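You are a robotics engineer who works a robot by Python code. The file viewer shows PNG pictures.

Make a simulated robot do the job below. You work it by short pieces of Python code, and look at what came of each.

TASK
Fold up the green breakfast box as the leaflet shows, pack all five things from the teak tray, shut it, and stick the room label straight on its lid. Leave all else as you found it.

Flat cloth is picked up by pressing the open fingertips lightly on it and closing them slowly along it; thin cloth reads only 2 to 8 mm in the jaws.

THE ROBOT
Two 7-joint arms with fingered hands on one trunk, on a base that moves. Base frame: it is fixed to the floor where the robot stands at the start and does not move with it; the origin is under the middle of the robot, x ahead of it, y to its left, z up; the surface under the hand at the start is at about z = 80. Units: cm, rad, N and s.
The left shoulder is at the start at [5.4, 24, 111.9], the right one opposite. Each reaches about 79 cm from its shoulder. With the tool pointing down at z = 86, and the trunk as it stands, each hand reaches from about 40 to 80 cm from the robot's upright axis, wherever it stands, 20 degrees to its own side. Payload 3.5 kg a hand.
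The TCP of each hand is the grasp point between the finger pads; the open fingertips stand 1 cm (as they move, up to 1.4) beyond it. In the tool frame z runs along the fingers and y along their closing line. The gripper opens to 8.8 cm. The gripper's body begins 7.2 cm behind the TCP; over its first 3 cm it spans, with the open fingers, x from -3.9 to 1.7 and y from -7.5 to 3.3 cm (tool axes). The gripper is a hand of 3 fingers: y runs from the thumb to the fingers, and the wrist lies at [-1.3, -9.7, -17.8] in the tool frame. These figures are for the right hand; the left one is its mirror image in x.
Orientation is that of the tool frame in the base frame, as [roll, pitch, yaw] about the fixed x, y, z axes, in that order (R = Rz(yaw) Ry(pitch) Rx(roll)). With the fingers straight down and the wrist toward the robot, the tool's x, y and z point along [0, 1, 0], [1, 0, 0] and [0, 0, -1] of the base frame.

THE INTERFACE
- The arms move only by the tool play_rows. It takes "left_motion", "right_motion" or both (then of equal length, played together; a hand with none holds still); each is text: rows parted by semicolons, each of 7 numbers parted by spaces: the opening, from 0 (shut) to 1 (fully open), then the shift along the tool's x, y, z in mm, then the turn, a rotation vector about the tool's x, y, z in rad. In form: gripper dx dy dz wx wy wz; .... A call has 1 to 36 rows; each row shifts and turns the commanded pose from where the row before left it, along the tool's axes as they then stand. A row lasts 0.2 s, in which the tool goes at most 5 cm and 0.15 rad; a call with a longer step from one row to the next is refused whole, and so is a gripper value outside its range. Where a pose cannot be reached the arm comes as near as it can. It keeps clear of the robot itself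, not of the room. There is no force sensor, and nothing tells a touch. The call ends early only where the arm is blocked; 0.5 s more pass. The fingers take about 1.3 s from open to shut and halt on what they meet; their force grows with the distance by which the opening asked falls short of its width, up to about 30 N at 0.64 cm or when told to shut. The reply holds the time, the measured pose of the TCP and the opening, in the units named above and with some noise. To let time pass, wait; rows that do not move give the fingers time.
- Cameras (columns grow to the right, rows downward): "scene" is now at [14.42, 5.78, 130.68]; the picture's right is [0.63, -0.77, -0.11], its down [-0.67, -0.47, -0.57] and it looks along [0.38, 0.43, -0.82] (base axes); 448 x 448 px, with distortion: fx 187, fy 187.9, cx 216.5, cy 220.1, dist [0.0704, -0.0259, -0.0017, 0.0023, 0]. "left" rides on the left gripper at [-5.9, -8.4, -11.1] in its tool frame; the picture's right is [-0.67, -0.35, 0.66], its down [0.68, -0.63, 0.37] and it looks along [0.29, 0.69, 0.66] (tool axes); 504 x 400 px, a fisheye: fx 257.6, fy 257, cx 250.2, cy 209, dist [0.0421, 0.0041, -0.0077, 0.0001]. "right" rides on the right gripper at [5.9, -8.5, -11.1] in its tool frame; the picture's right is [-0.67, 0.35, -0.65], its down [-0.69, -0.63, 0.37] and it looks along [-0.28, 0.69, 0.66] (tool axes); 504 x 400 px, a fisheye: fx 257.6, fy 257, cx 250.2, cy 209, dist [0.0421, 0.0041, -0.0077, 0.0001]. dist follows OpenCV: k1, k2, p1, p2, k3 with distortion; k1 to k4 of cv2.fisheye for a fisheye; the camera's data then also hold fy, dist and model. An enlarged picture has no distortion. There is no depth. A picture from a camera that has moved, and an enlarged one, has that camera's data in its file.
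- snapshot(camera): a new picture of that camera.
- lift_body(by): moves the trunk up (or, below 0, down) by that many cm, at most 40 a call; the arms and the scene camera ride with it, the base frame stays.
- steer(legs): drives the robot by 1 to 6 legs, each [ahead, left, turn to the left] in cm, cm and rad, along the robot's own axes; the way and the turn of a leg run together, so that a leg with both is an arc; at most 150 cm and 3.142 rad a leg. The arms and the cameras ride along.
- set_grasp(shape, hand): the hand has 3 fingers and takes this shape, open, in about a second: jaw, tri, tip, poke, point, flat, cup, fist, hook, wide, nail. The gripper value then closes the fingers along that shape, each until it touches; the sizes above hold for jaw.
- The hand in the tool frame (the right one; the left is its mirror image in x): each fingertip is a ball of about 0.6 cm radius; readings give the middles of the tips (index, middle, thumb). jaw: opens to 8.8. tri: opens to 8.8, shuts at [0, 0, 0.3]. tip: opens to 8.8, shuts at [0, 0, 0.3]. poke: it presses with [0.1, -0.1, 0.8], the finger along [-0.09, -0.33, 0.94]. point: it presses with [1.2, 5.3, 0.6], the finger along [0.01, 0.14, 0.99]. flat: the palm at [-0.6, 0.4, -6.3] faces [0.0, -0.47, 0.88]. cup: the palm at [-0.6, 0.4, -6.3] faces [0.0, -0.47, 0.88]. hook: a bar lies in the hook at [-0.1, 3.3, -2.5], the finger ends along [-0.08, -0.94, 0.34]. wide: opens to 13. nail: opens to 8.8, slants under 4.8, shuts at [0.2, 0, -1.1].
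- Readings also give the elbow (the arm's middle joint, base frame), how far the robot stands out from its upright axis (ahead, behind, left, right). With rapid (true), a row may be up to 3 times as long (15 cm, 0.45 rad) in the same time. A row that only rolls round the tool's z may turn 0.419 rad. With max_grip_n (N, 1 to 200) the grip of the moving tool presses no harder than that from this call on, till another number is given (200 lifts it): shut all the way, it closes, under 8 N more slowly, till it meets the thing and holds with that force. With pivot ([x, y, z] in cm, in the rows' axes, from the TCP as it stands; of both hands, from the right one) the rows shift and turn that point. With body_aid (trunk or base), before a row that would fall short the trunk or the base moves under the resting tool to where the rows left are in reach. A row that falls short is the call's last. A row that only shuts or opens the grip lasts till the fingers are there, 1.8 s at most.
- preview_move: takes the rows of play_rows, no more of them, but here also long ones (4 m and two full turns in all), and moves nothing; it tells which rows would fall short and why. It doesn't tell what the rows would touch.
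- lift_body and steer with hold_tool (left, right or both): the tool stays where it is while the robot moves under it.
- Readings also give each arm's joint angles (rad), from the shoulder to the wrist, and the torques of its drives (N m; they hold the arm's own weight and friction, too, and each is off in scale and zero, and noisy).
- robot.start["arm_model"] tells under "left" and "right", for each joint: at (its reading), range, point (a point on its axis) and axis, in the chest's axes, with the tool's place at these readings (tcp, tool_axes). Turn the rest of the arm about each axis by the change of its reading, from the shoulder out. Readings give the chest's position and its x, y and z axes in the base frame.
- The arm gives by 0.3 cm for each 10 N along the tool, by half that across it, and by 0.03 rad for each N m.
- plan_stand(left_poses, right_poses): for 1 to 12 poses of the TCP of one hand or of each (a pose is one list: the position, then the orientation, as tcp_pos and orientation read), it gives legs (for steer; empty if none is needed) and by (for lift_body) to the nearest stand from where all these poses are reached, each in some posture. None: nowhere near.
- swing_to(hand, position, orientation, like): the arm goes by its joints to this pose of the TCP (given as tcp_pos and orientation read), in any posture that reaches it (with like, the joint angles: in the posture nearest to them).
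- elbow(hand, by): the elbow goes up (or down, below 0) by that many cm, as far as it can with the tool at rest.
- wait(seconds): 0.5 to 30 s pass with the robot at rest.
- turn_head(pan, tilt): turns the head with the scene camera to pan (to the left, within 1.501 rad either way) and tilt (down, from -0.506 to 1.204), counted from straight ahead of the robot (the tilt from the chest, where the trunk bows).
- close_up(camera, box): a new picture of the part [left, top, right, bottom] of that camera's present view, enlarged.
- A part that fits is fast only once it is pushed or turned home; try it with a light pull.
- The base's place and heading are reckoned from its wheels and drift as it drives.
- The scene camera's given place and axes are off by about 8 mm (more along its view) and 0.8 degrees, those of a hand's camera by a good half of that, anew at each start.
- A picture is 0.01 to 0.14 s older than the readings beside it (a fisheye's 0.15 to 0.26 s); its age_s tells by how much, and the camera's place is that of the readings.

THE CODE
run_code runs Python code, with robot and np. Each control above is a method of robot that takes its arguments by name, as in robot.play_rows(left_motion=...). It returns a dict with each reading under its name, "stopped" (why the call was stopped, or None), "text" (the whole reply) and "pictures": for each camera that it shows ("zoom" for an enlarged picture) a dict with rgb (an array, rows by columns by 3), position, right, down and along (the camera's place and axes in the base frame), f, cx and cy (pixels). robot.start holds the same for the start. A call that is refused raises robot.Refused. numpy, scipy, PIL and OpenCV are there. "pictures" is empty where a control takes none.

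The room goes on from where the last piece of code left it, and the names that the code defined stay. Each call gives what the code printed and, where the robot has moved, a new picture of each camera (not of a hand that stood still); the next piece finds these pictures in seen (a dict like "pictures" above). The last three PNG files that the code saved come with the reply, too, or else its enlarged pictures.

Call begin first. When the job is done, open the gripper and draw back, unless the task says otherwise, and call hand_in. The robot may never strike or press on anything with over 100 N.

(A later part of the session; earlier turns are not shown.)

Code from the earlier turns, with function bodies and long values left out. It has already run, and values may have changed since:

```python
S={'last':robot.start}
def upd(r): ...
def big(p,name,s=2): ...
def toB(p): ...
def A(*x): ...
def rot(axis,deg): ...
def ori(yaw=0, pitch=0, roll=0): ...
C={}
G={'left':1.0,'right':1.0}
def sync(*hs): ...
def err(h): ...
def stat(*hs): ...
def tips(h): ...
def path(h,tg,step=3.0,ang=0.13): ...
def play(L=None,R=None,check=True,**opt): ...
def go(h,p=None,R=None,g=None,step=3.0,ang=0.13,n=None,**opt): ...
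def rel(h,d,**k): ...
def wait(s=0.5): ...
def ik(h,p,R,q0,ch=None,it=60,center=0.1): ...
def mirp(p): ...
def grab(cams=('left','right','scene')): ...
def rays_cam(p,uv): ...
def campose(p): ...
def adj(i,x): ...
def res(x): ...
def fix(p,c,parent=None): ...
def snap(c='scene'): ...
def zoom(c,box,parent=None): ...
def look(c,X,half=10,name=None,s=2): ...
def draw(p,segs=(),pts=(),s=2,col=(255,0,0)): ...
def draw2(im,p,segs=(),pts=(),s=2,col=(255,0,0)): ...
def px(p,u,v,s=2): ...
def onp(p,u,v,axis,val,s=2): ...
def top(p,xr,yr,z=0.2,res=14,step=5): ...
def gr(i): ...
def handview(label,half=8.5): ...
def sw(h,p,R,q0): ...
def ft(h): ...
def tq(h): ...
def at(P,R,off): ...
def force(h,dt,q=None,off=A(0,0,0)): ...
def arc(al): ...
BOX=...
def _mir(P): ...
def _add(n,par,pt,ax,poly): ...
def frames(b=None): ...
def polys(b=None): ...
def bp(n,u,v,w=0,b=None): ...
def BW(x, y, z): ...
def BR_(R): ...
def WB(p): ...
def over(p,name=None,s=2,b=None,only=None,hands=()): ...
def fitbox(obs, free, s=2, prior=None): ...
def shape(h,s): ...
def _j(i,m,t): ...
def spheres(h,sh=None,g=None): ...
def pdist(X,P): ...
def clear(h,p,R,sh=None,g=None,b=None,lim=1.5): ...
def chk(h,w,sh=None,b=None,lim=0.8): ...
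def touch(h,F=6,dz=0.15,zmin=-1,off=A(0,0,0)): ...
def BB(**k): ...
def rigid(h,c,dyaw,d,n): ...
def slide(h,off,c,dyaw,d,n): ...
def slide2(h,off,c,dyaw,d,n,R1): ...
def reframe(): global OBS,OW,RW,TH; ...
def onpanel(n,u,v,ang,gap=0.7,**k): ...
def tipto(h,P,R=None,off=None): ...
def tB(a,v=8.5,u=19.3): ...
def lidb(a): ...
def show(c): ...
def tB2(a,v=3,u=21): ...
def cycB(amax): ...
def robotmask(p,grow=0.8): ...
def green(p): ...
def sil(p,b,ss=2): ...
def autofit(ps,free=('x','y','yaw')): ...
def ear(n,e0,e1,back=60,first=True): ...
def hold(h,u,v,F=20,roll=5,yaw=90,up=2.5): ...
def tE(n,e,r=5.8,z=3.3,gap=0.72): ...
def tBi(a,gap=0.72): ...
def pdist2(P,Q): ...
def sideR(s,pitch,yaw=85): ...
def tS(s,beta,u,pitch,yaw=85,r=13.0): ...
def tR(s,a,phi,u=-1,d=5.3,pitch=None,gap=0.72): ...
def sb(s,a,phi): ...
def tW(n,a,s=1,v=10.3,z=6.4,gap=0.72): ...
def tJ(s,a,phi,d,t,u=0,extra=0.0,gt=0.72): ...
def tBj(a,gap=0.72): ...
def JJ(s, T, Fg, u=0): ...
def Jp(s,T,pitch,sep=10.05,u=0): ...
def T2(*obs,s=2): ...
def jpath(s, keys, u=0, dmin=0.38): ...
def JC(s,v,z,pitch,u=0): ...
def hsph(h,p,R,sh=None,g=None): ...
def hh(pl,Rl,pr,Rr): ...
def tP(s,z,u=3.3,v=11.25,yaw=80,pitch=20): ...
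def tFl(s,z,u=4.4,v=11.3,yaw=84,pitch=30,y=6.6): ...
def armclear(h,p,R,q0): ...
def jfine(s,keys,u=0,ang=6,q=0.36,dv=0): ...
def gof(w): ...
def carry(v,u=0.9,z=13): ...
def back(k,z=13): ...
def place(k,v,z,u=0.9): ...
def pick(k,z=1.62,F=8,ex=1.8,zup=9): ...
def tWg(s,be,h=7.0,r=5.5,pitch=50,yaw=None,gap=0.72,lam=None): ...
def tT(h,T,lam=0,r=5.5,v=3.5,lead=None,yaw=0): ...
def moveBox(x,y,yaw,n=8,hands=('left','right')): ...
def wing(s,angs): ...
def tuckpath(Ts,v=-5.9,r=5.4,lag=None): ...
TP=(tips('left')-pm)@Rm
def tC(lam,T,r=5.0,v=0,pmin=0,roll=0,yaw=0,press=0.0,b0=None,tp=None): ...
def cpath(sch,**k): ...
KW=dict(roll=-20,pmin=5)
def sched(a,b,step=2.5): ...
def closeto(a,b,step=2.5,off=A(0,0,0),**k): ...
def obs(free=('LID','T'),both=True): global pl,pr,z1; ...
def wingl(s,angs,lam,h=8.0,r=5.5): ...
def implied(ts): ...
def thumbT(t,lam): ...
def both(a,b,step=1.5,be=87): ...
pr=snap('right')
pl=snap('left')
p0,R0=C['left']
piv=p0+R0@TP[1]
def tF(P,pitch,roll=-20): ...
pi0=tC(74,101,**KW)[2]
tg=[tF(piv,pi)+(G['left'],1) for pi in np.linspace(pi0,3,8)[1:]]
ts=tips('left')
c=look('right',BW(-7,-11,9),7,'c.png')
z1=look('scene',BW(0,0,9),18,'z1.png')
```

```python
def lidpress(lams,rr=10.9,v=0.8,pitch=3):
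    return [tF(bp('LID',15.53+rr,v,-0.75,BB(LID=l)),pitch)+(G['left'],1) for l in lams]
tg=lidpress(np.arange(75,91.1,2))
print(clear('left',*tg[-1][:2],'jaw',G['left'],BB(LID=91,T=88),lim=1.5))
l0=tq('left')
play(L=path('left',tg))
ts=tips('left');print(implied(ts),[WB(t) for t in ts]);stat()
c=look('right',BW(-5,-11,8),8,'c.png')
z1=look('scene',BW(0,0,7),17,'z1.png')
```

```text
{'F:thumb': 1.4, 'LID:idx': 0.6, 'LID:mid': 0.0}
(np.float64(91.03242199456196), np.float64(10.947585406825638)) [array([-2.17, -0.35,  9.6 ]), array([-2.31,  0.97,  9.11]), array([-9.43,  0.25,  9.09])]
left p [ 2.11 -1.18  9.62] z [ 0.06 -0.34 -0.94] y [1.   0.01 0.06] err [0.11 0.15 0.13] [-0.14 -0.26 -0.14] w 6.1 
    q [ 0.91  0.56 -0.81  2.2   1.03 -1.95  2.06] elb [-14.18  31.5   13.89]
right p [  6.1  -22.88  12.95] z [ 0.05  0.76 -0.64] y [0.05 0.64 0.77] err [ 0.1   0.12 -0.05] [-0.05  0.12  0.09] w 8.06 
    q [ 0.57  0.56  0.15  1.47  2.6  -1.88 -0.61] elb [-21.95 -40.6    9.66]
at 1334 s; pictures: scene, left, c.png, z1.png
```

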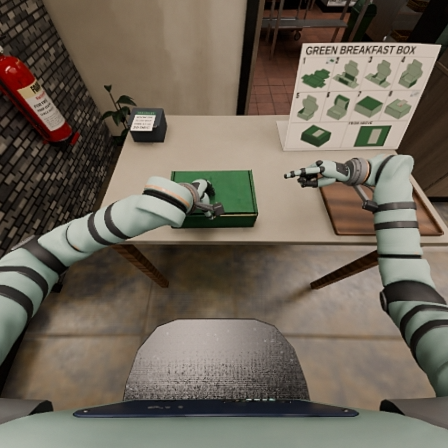

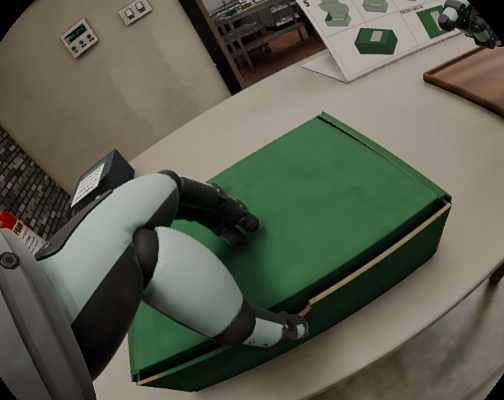

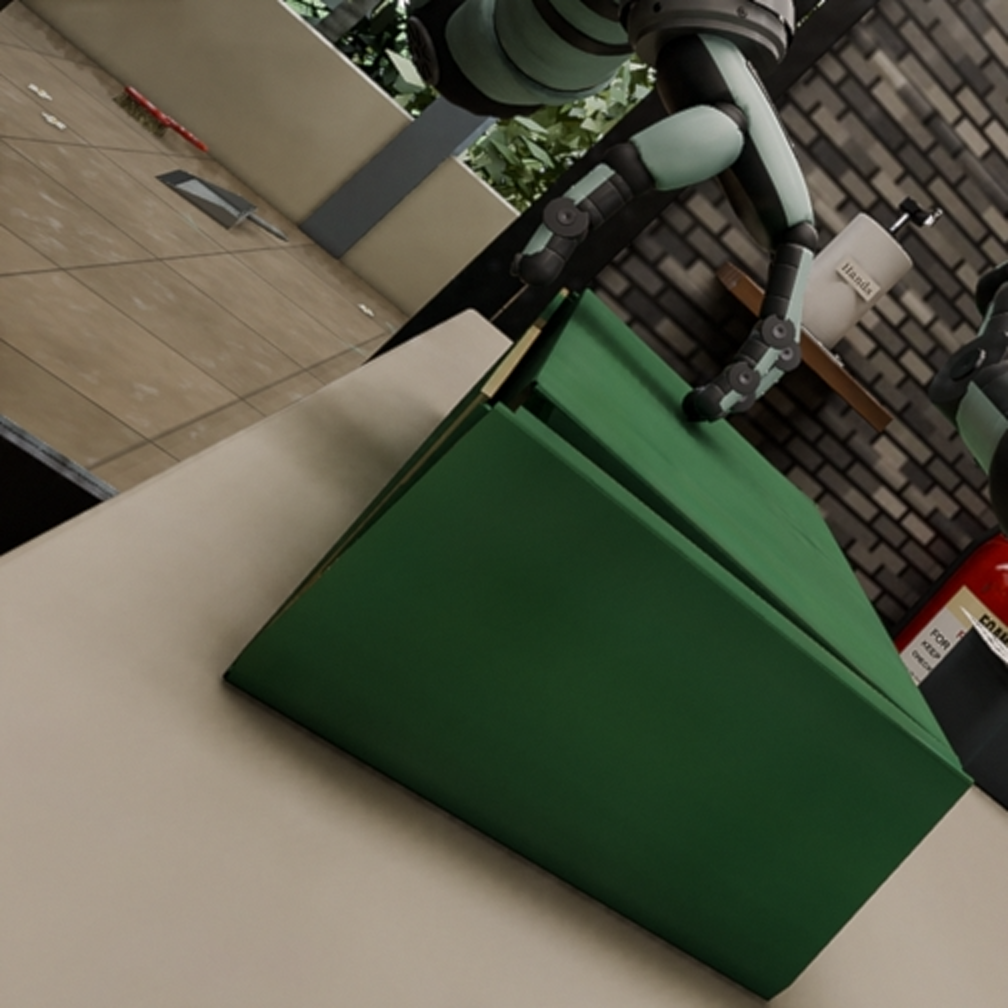

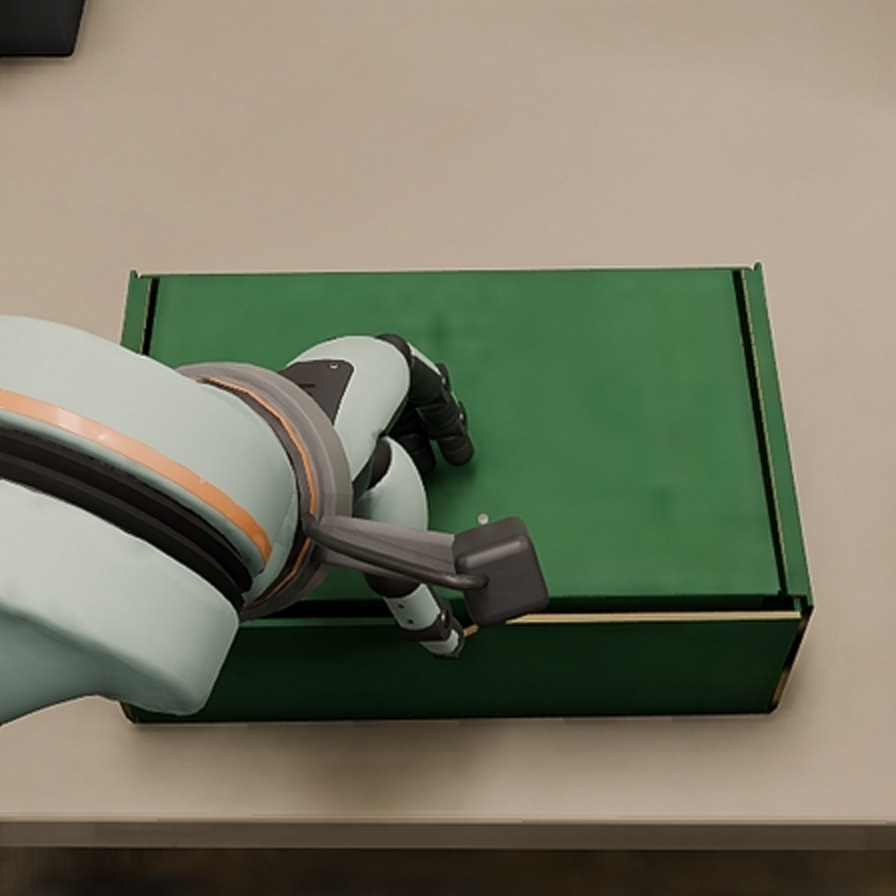

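```python
l0=tq('left')
for l in (93,95,96.5,98,99.5):
    play(L=path('left',lidpress([l])),check=False)
    ts=tips('left');F_=force('left',tq('left')-l0);print(l,implied(ts),F_,err('left')[0],WB(ts[1]))
    if F_[2]<-9 or err('left')[0][2]>0.55: break
wait(2.0)
c=look('right',BW(-5,-11,8),8,'c.png')
z1=look('scene',BW(0,0,7),17,'z1.png')
```

```text
93 (np.float64(92.22454866748382), np.float64(10.831787363902826)) [ 1.14 -0.64  0.58] [0.2  0.09 0.14] [-2.22  0.93  8.88]
95 (np.float64(94.09458311236256), np.float64(10.715042128840908)) [-0.65  0.71  0.82] [ 0.12 -0.03  0.09] [-2.14  0.83  8.53]
96.5 (np.float64(94.51424278445825), np.float64(10.81182144169433)) [-1.75  2.14 -5.8 ] [ 0.15 -0.    0.35] [-2.24  0.85  8.45]
98 (np.float64(94.07798279444012), np.float64(10.878736718585373)) [ -1.05   0.72 -12.8 ] [0.1  0.08 0.69] [-2.3   0.95  8.53]
at 1338 s; pictures: scene, left, c.png, z1.png
```

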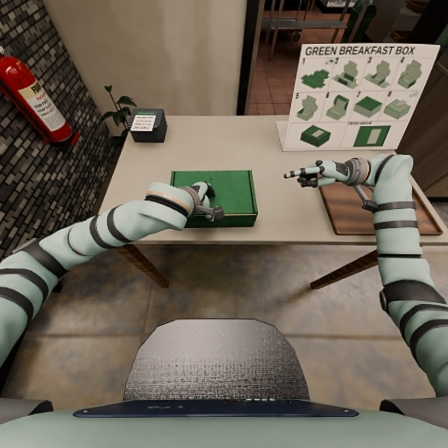

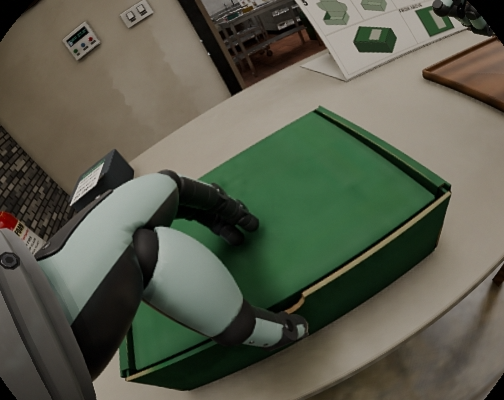

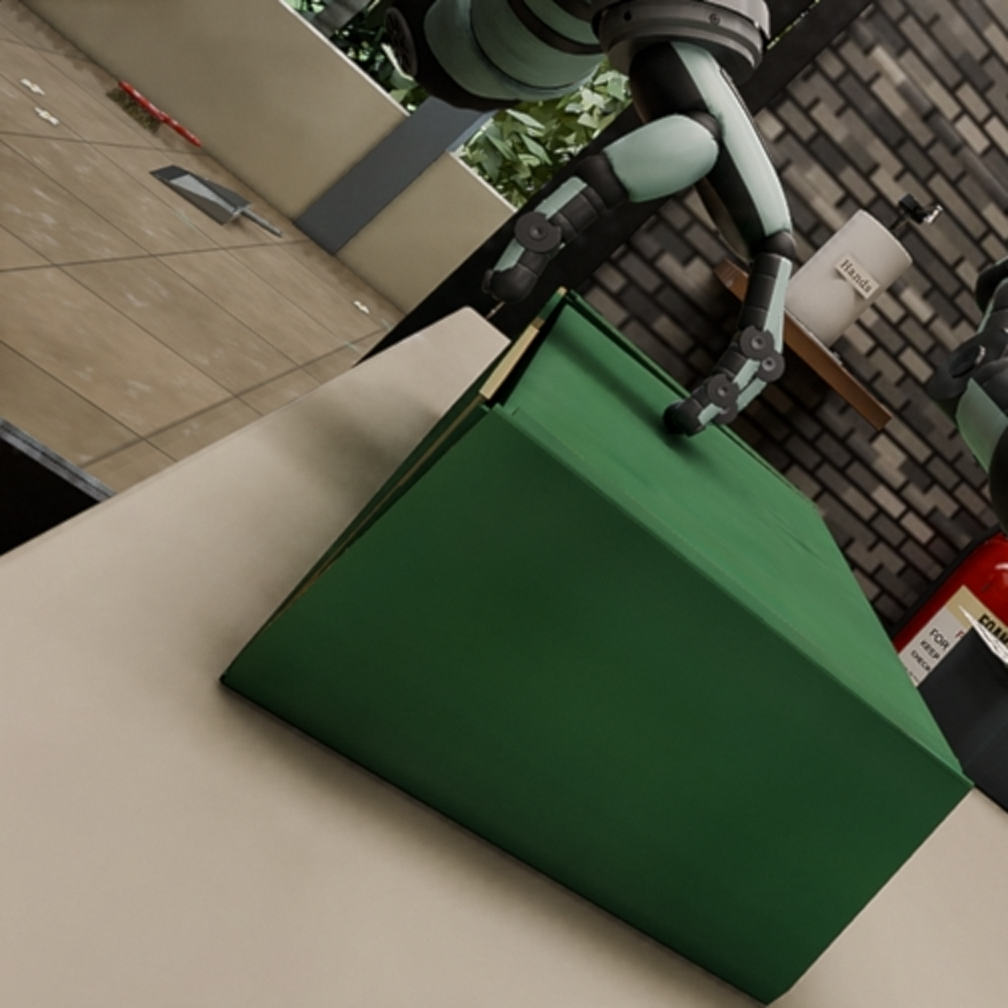

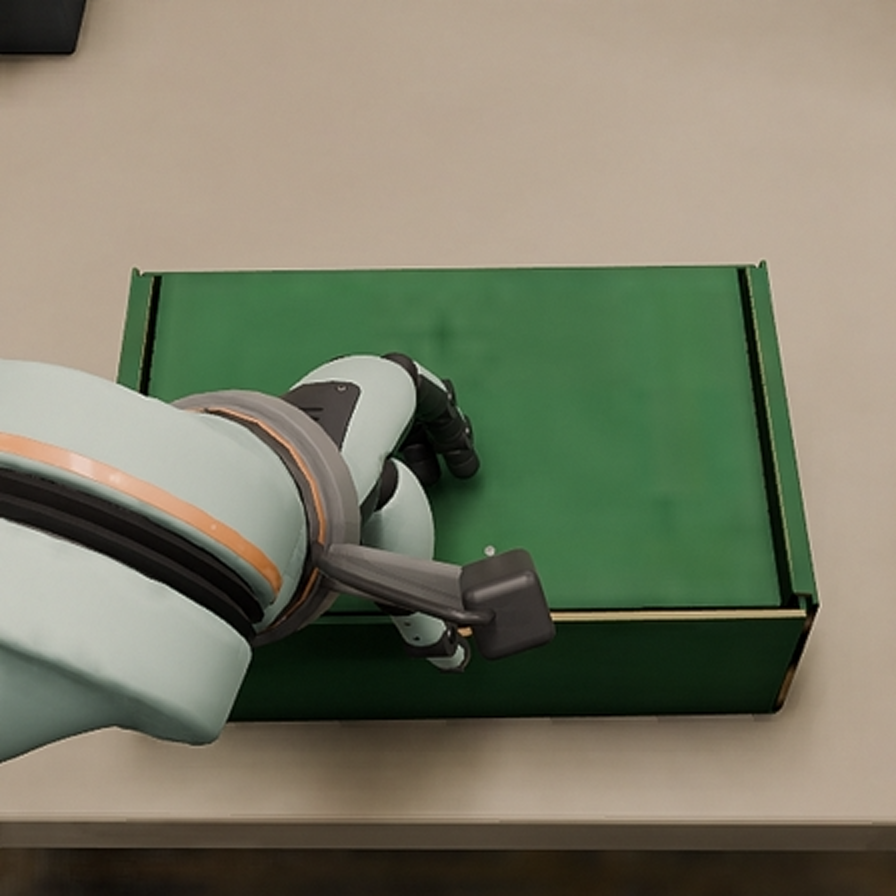

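```python
wait(6)
for dz in (0.4,0.3,0.3,0.4,0.6):
    rel('left',(0,0,dz),n=2,check=False)
wait(1)
c=look('right',BW(-5,-11,8),8,'c0.png')
rel('left',(0,2,4),n=3)
wait(3)
c=look('right',BW(-5,-11,8),8,'c.png')
z1=look('scene',BW(0,0,7),17,'z1.png');stat()
```

```text
left p [ 2.41  0.83 14.15] z [ 0.06 -0.34 -0.94] y [1.   0.01 0.06] err [ 0.51  0.16 -0.01] [-0.03 -0.21 -0.16] w 6.18 
    q [ 0.99  0.63 -0.72  2.26  1.24 -2.06  2.13] elb [-12.21  32.99  17.05]
right p [  6.01 -22.71  12.84] z [ 0.05  0.76 -0.64] y [0.05 0.64 0.76] err [ 0.01  0.29 -0.16] [-0.11  0.07  0.03] w 8.06 
    q [ 0.57  0.56  0.15  1.47  2.6  -1.87 -0.61] elb [-21.91 -40.93   9.45]
at 1354 s; pictures: scene, left, c0.png, c.png, z1.png
```

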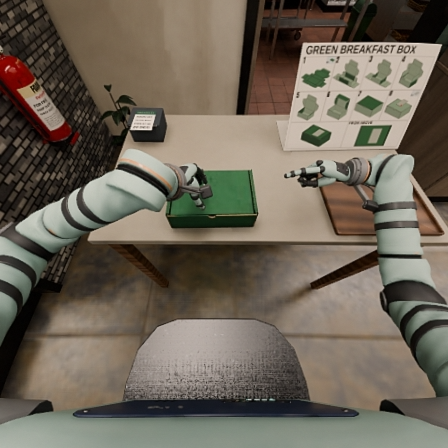

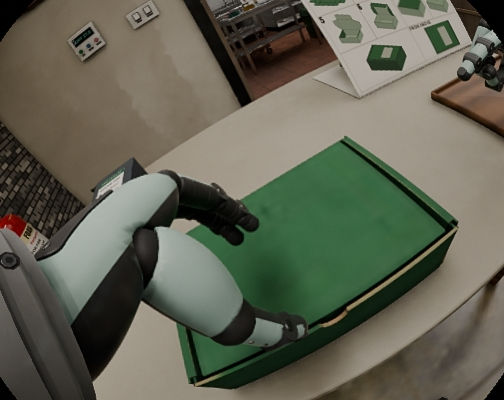

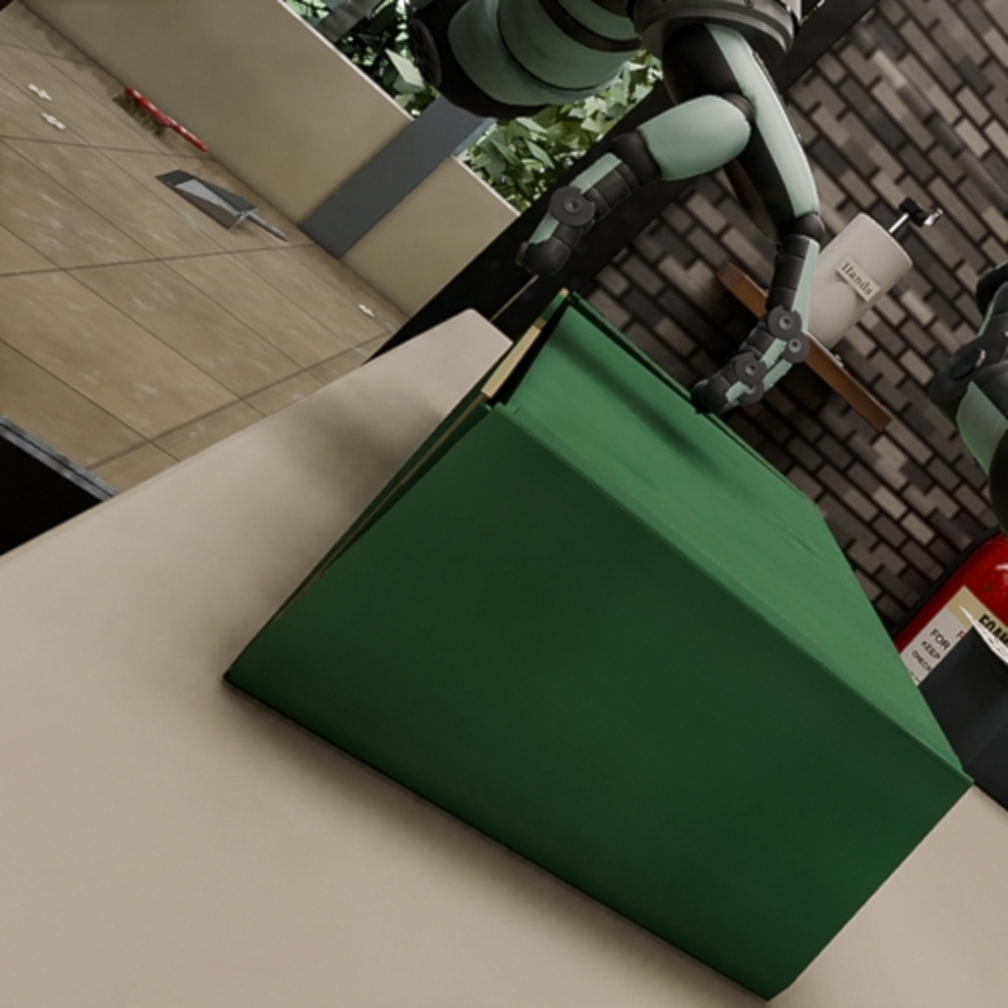

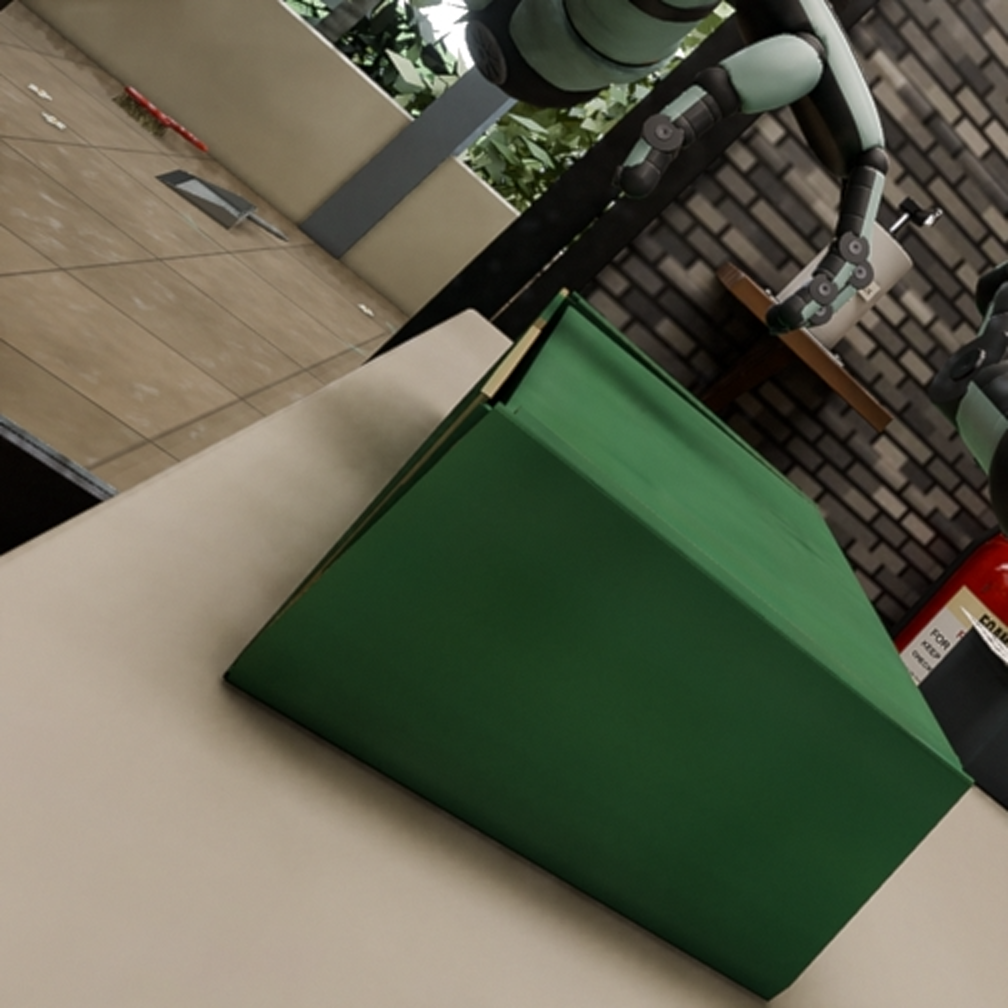

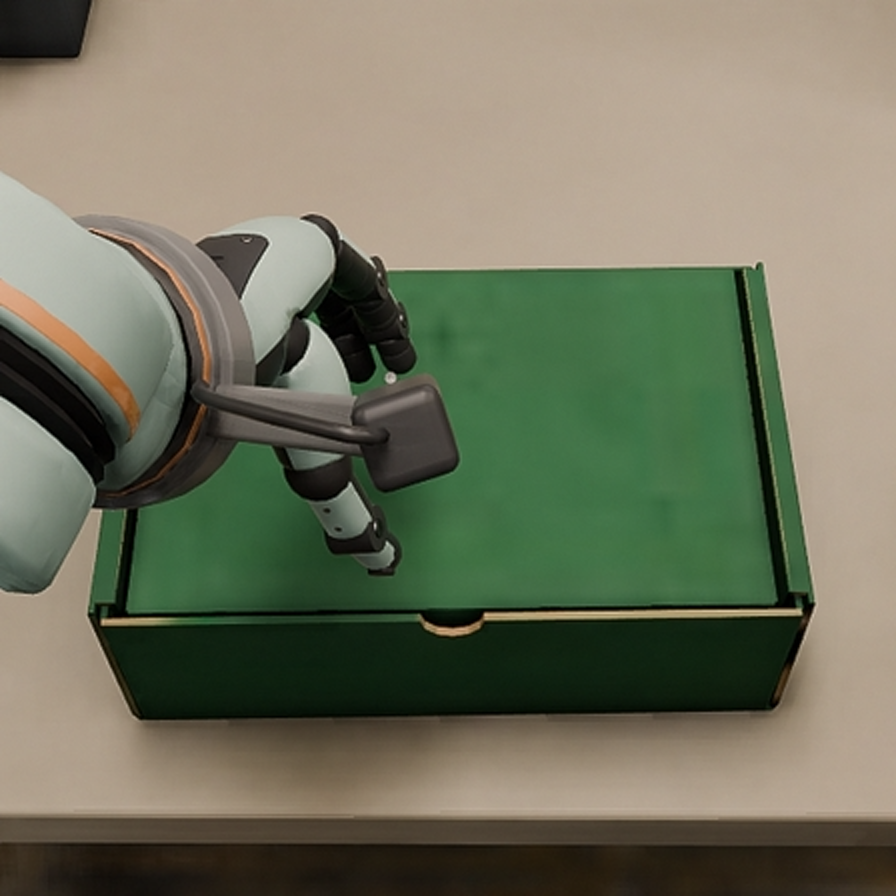

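```python
BOX.update(LID=94,T=86,WL=88,WR=88,B=86)
go('left',A(6,22,20),BR_(ori(-20,30)),G['left'])
rel('right',(-2,-3,4),n=2)
z1=look('scene',BW(0,0,7),17,'z1.png');autofit([z1],free=('x','y','yaw'));over(z1,'z1.png')
a=look('scene',A(35,-50,8),14,'a.png')
b=look('scene',A(43,24,7),11,'b.png')
stat()
```

```text
fit {'x': 7.98, 'y': -1.48, 'yaw': 0.52}
left p [ 6.04 21.89 19.96] z [ 0.48 -0.17 -0.86] y [ 0.81 -0.28  0.51] err [ 0.04 -0.11 -0.04] [-0.35 -0.3  -0.18] w 6.18 
    q [ 0.4   1.25 -0.12  2.37  0.97 -1.06  1.05] elb [-28.68  49.23  22.67]
right p [  4.06 -25.89  16.92] z [ 0.05  0.76 -0.65] y [0.05 0.64 0.76] err [ 0.06  0.11 -0.08] [-0.22  0.13  0.03] w 8.06 
    q [ 0.54  0.66  0.19  1.55  2.7  -1.87 -0.53] elb [-23.17 -43.58  11.1 ]
at 1357 s; pictures: scene, right, left, z1.png, a.png, b.png
```

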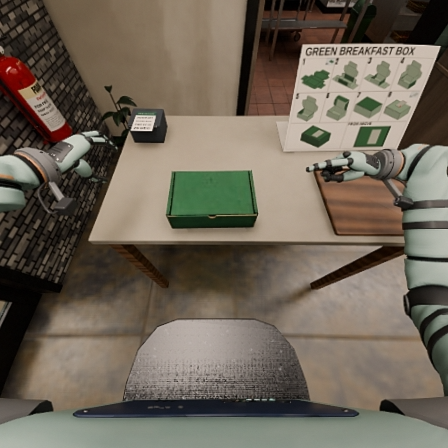

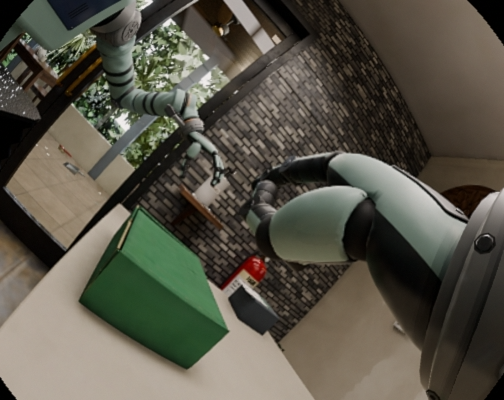

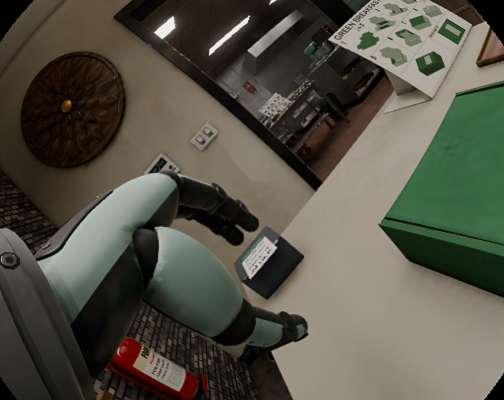

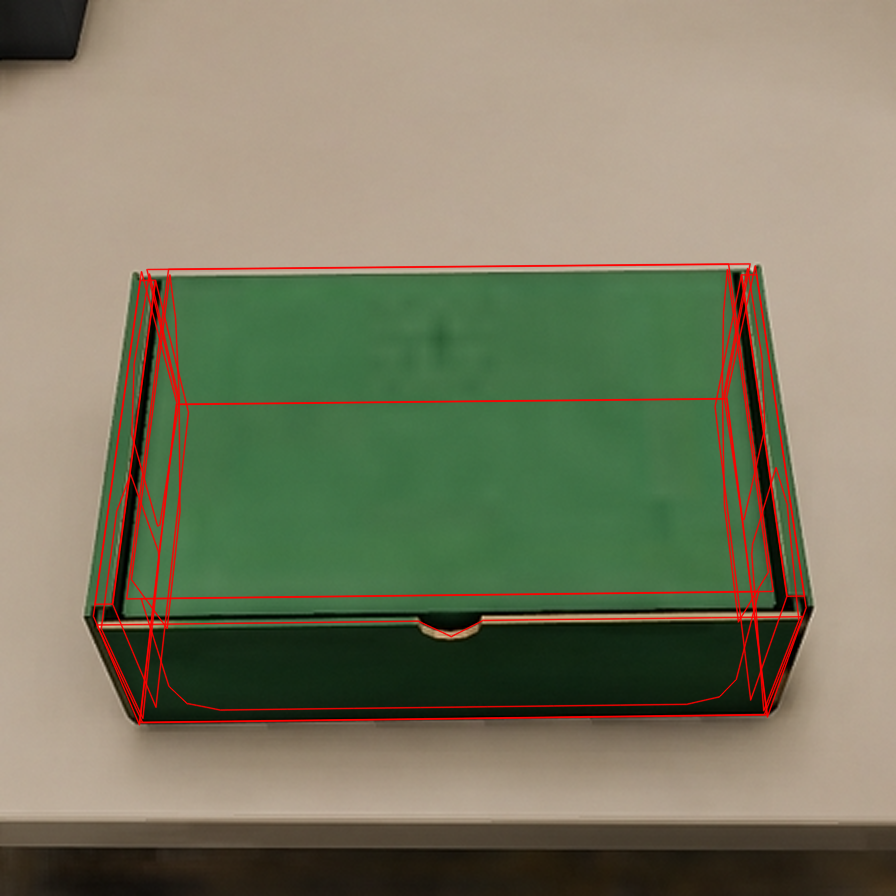

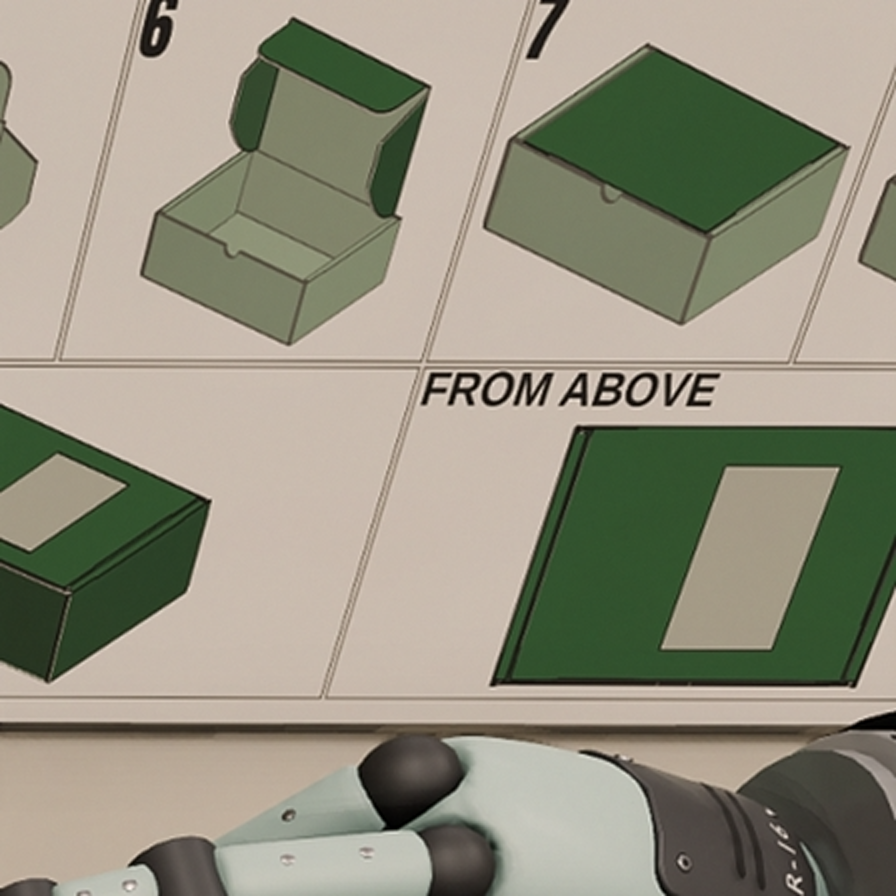

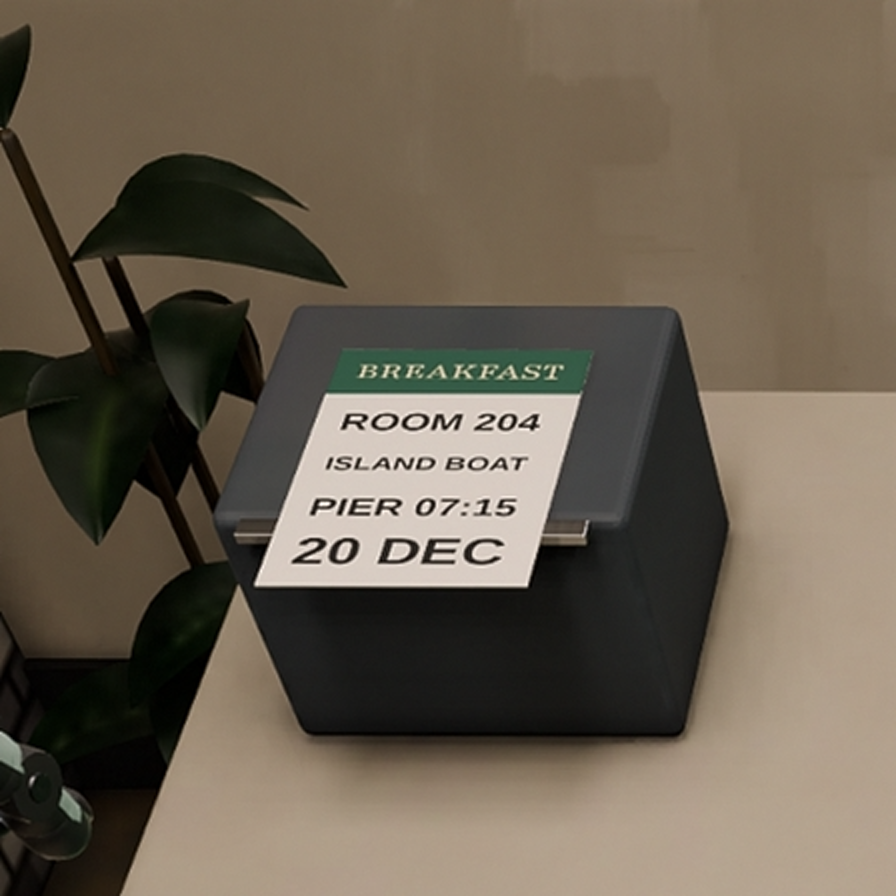

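```python
BOX.update(B=89,LID=90.5)
ps0=b
upd(robot.steer(legs=[[7,0,0]]));sync()
print([l for l in S['last']['text'].split('\n') if 'stands' in l or 'robot x' in l])
go('left',A(27,24,13),ori(0,52),0.4)
stat()
b=look('scene',A(41,24,7),9,'b.png')
a=look('left',A(41,24,7),9,'a.png')
c=look('right',A(41,24,7),9,'c.png')
```

```text
['robot x, y, heading: [-13.71, 7.98, 0.415]', 'stands out: [54.4, 25.5, 59.2, 49.1]']
left p [26.98 23.57 12.96] z [ 0.79  0.   -0.62] y [ 0.62 -0.    0.79] err [-0.02 -0.43 -0.04] [0.11 0.23 0.06] w 3.27 
    q [ 0.45  0.57 -0.2   1.87 -0.08 -0.73  1.03] elb [-18.14  36.38   7.78]
right p [ 11.16 -26.05  17.07] z [ 0.05  0.76 -0.64] y [0.05 0.64 0.76] err [ 0.14 -0.16  0.17] [ 0.   -0.   -0.11] w 8.06 
    q [ 0.54  0.67  0.19  1.55  2.71 -1.87 -0.53] elb [-16.19 -43.69  11.08]
at 1361 s; pictures: scene, right, left, b.png, a.png, c.png
```

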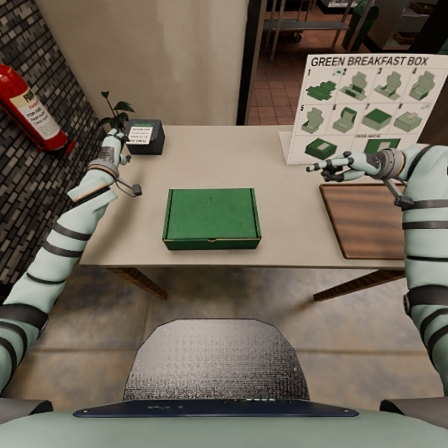

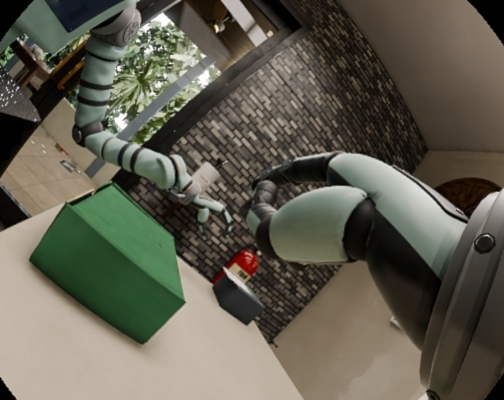

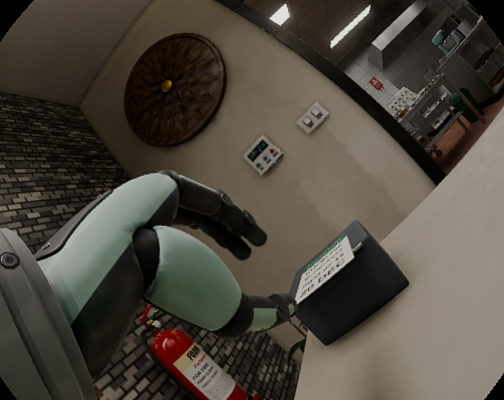

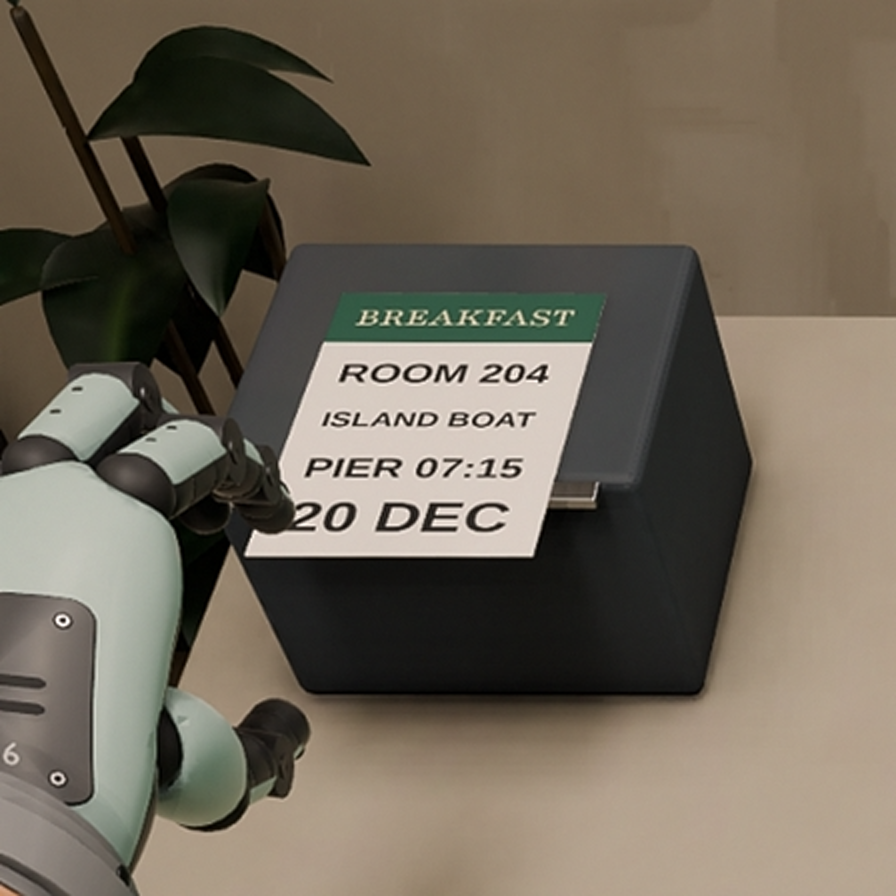

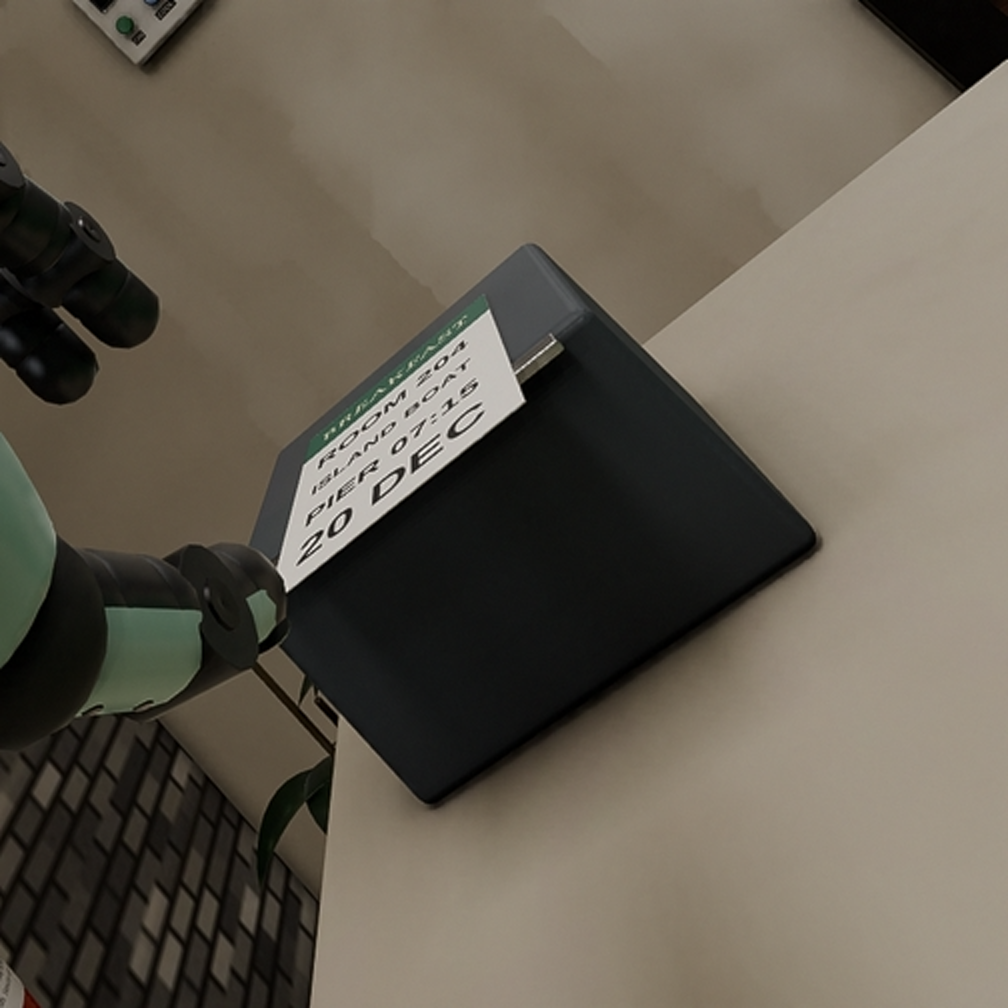

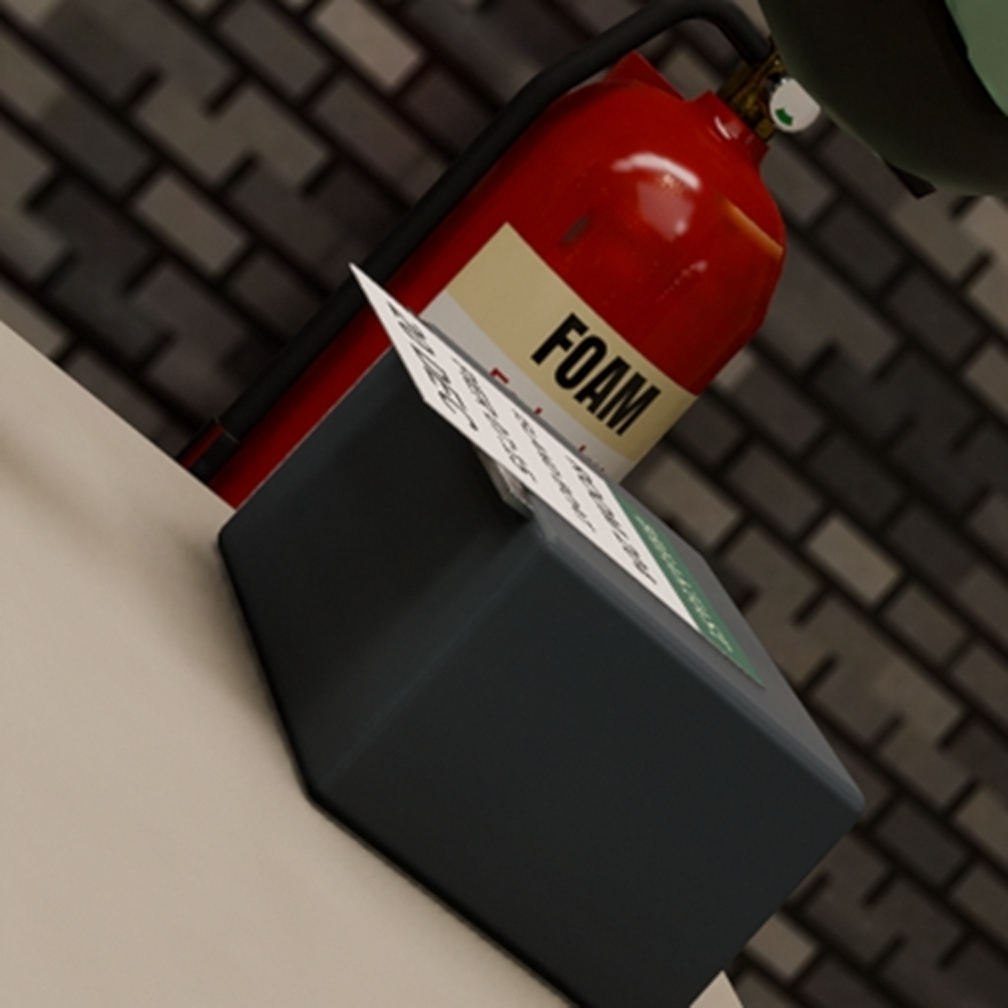

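```python
pts={'NR':[(b,534,556),(a,526,402),(c,423,401)],'NL':[(b,244,556),(a,288,592),(c,350,263)],'FR':[(b,607,294),(a,485,294),(c,767,688)],'FL':[(b,342,294),(a,316,424)],
'dispBR':[(b,703,694),(a,820,546),(c,308,799)],'dispBL':[(b,308,694),(a,428,805),(c,218,538)],'barR':[(b,598,507),(a,565,347)],'topFR':[(b,636,490),(a,590,313),(c,545,540)]}
for k,o in pts.items():
    print(k,T2(o[0],o[1]), T2(*o) if len(o)>2 else '', T2(o[0],o[2]) if len(o)>2 else '')
```

```text
NR (array([35.84, 20.5 ,  7.41]), [np.float64(0.06478705415216698), np.float64(0.06478705415216353)]) (array([35.93, 20.5 ,  7.47]), [np.float64(0.1375518003345334), np.float64(0.08347637847039532), np.float64(0.18224584901083898)]) (array([35.85, 20.38,  7.54]), [np.float64(0.14558792631454798), np.float64(0.14558792631455406)])
NL (array([35.74, 27.71,  7.49]), [np.float64(0.2843797942445438), np.float64(0.2843797942445446)]) (array([35.8 , 27.71,  7.57]), [np.float64(0.31226909809402864), np.float64(0.2941478113277132), np.float64(0.20783771668285436)]) (array([35.91, 28.01,  7.57]), [np.float64(0.19217507751955132), np.float64(0.19217507751954865)])
FR (array([47.18, 20.44,  7.47]), [np.float64(0.13568849232363722), np.float64(0.13568849232363836)]) (array([47.33, 20.45,  7.52]), [np.float64(0.20773296989562764), np.float64(0.13042546423551998), np.float64(0.20615067669730627)]) (array([47.15, 20.23,  7.62]), [np.float64(0.17197592606910683), np.float64(0.1719759260691181)])
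FL (array([46.14, 27.34,  8.07]), [np.float64(0.10402099996885356), np.float64(0.10402099996885057)])  
dispBR (array([39.47, 18.49, -0.17]), [np.float64(0.15453432364458866), np.float64(0.15453432364459302)]) (array([39.29, 18.44,  0.05]), [np.float64(0.20907423702835645), np.float64(0.13976726011238336), np.float64(0.15260761973292433)]) (array([39.12, 18.22,  0.16]), [np.float64(0.13505948786169808), np.float64(0.1350594878617047)])
dispBL (array([38.44, 29.64,  0.6 ]), [np.float64(0.05294123600039508), np.float64(0.052941236000394416)]) (array([39.33, 30.03,  0.14]), [np.float64(0.22610668409824444), np.float64(0.08425425966509036), np.float64(0.23823560327664003)]) (array([39.28, 29.92,  0.18]), [np.float64(0.22466255249048953), np.float64(0.2246625524904842)])
barR (array([38.21, 19.29,  7.13]), [np.float64(0.08183931871729222), np.float64(0.08183931871730021)])  
topFR (array([38.88, 18.38,  7.18]), [np.float64(0.10337168681044058), np.float64(0.10337168681044251)]) (array([39.13, 18.39,  7.2 ]), [np.float64(0.22963408899807805), np.float64(0.09086769942096774), np.float64(0.2594190783046052)]) (array([39.02, 18.24,  7.28]), [np.float64(0.23054890828135596), np.float64(0.2305489082813613)])
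at 1361 s; pictures: none, as the robot has not moved
```

```python
def ud(a,yaw=0):
    a=np.radians(a);z=A(np.cos(a),0,-np.sin(a));y=A(-np.sin(a),0,-np.cos(a))
    return rot('z',yaw)@np.c_[np.cross(y,z),y,z]
rng=np.random.default_rng(0)
lim=np.array(robot.start['arm_model']['left']['range'])
def sols(h,p,R,n=40):
    out=[]
    for k in range(n):
        q0=lim[:,0]+(lim[:,1]-lim[:,0])*rng.random(7)
        q,e1,e2,J=ik(h,p,R,q0)
        if e1<0.05 and e2>0.1 and not any(np.abs(q-o[0]).max()<0.5 for o in out): out.append((q,e2,J))
    return out
for nm,p,R in (('disp',A(36.7,24.2,7.5),ud(5)),('box',A(3.3,-3.4,10.3),ud(15)),('box+10',A(13.3,-3.4,10.3),ud(15)),('box+10,y10',A(13.3,6.6,10.3),ud(15))):
    print(nm)
    for q,e2,J in sols('left',p,R): print('  ',q,round(e2,2),np.array(J)[3] if J is not None else '')
```

```text
disp
   [ 1.2   0.89 -1.14  1.3  -2.71  0.91  0.76] 0.15 [-4.2  37.47 24.76]
   [ 1.08  0.82 -0.89  1.3   0.87 -1.01 -2.03] 0.97 [-5.15 36.88 21.4 ]
   [ 1.46  0.94 -1.59  1.31  0.93 -0.72 -1.68] 0.98 [-2.5  36.7  30.42]
   [ 1.7  -0.28  2.03  1.3  -0.4  -0.91  2.21] 0.13 [-2.27  6.47 26.83]
   [ 1.05 -0.19  0.83  1.3   2.52  1.27 -0.82] 0.21 [-6.56 12.97 13.25]
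box
   [ 2.21  0.28 -1.96  2.19 -2.55  1.49  2.12] 0.31 [-1.26 12.19 45.19]
   [ 1.27  0.34 -1.29  2.2   2.5   2.71  0.67] 0.16 [-1.03 21.74 19.63]
   [ 1.95  0.36 -1.78  2.2   1.51 -1.82 -0.18] 0.31 [ 1.45 16.51 38.84]
box+10
   [ 2.1   0.4  -1.98  1.93 -2.5   1.31  1.85] 0.36 [ 0.36 16.65 43.42]
   [ 0.67 -0.14 -0.59  1.91  1.93  2.38 -0.23] 0.26 [-14.9   13.36   6.43]
   [ 1.66  0.5  -1.55  1.94  1.37 -1.82 -0.66] 0.58 [ 2.06 22.83 31.87]
   [ 0.82  0.06 -0.73  1.91  0.91 -2.47 -1.24] 0.39 [-10.04  17.85   8.64]
box+10,y10
   [ 1.97  0.75 -1.98  2.18 -2.74  1.38  1.75] 0.13 [ 0.13 27.87 41.99]
   [ 0.6   0.14 -0.49  2.15  0.86 -2.45 -1.56] 0.36 [-14.85  22.18   5.27]
   [ 0.54  0.01 -0.42  2.15  2.02  2.41 -0.43] 0.37 [-16.96  18.96   4.33]
   [ 1.71  0.82 -1.7   2.18  1.23 -1.62 -0.71] 0.33 [ 0.06 31.61 35.78]
at 1361 s; pictures: none, as the robot has not moved
```

```python
go('left',A(27,23,24),ori(0,65),0.3)
ql=ik('left',A(28,24.2,20),ud(5),A(1.3,0.9,-1.3,1.3,0.9,-0.85,-1.85));print(ql[:3])
sw('left',A(28,24.2,20),ud(5),ql[0])
stat()
print(clear('left',A(36.7,24.2,7.5),ud(5),'jaw',0.3,lim=3))
a=look('left',A(41,24,7),11,'a.png')
```

```text
(array([ 1.37,  1.26, -1.18,  1.87,  1.16, -1.21, -1.64]), np.float64(3.007144671298161e-14), np.float64(0.6404741787848138))
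sw left [ 1.36  1.26 -1.17  1.87  1.16 -1.22 -1.64] e 0.00 m 0.64 elb [-8.45 43.82 33.66]
left p [27.86 24.3  20.1 ] z [ 1.    0.   -0.09] y [-0.09  0.   -1.  ] err [-0.14  0.1   0.1 ] [0.29 0.05 0.09] w 2.59 
    q [ 1.36  1.25 -1.16  1.89  1.16 -1.25 -1.63] elb [-8.49 44.23 33.71]
right p [ 11.14 -26.01  17.09] z [ 0.05  0.76 -0.64] y [0.05 0.64 0.76] err [ 0.11 -0.12  0.19] [ 0.   -0.   -0.11] w 8.06 
    q [ 0.54  0.66  0.19  1.55  2.71 -1.88 -0.53] elb [-16.08 -43.95  11.25]
{'disp:idx': 1.7, 'disp:mid': 1.7, 'disp:thumb': 1.5}
at 1365 s; pictures: scene, left, a.png
```

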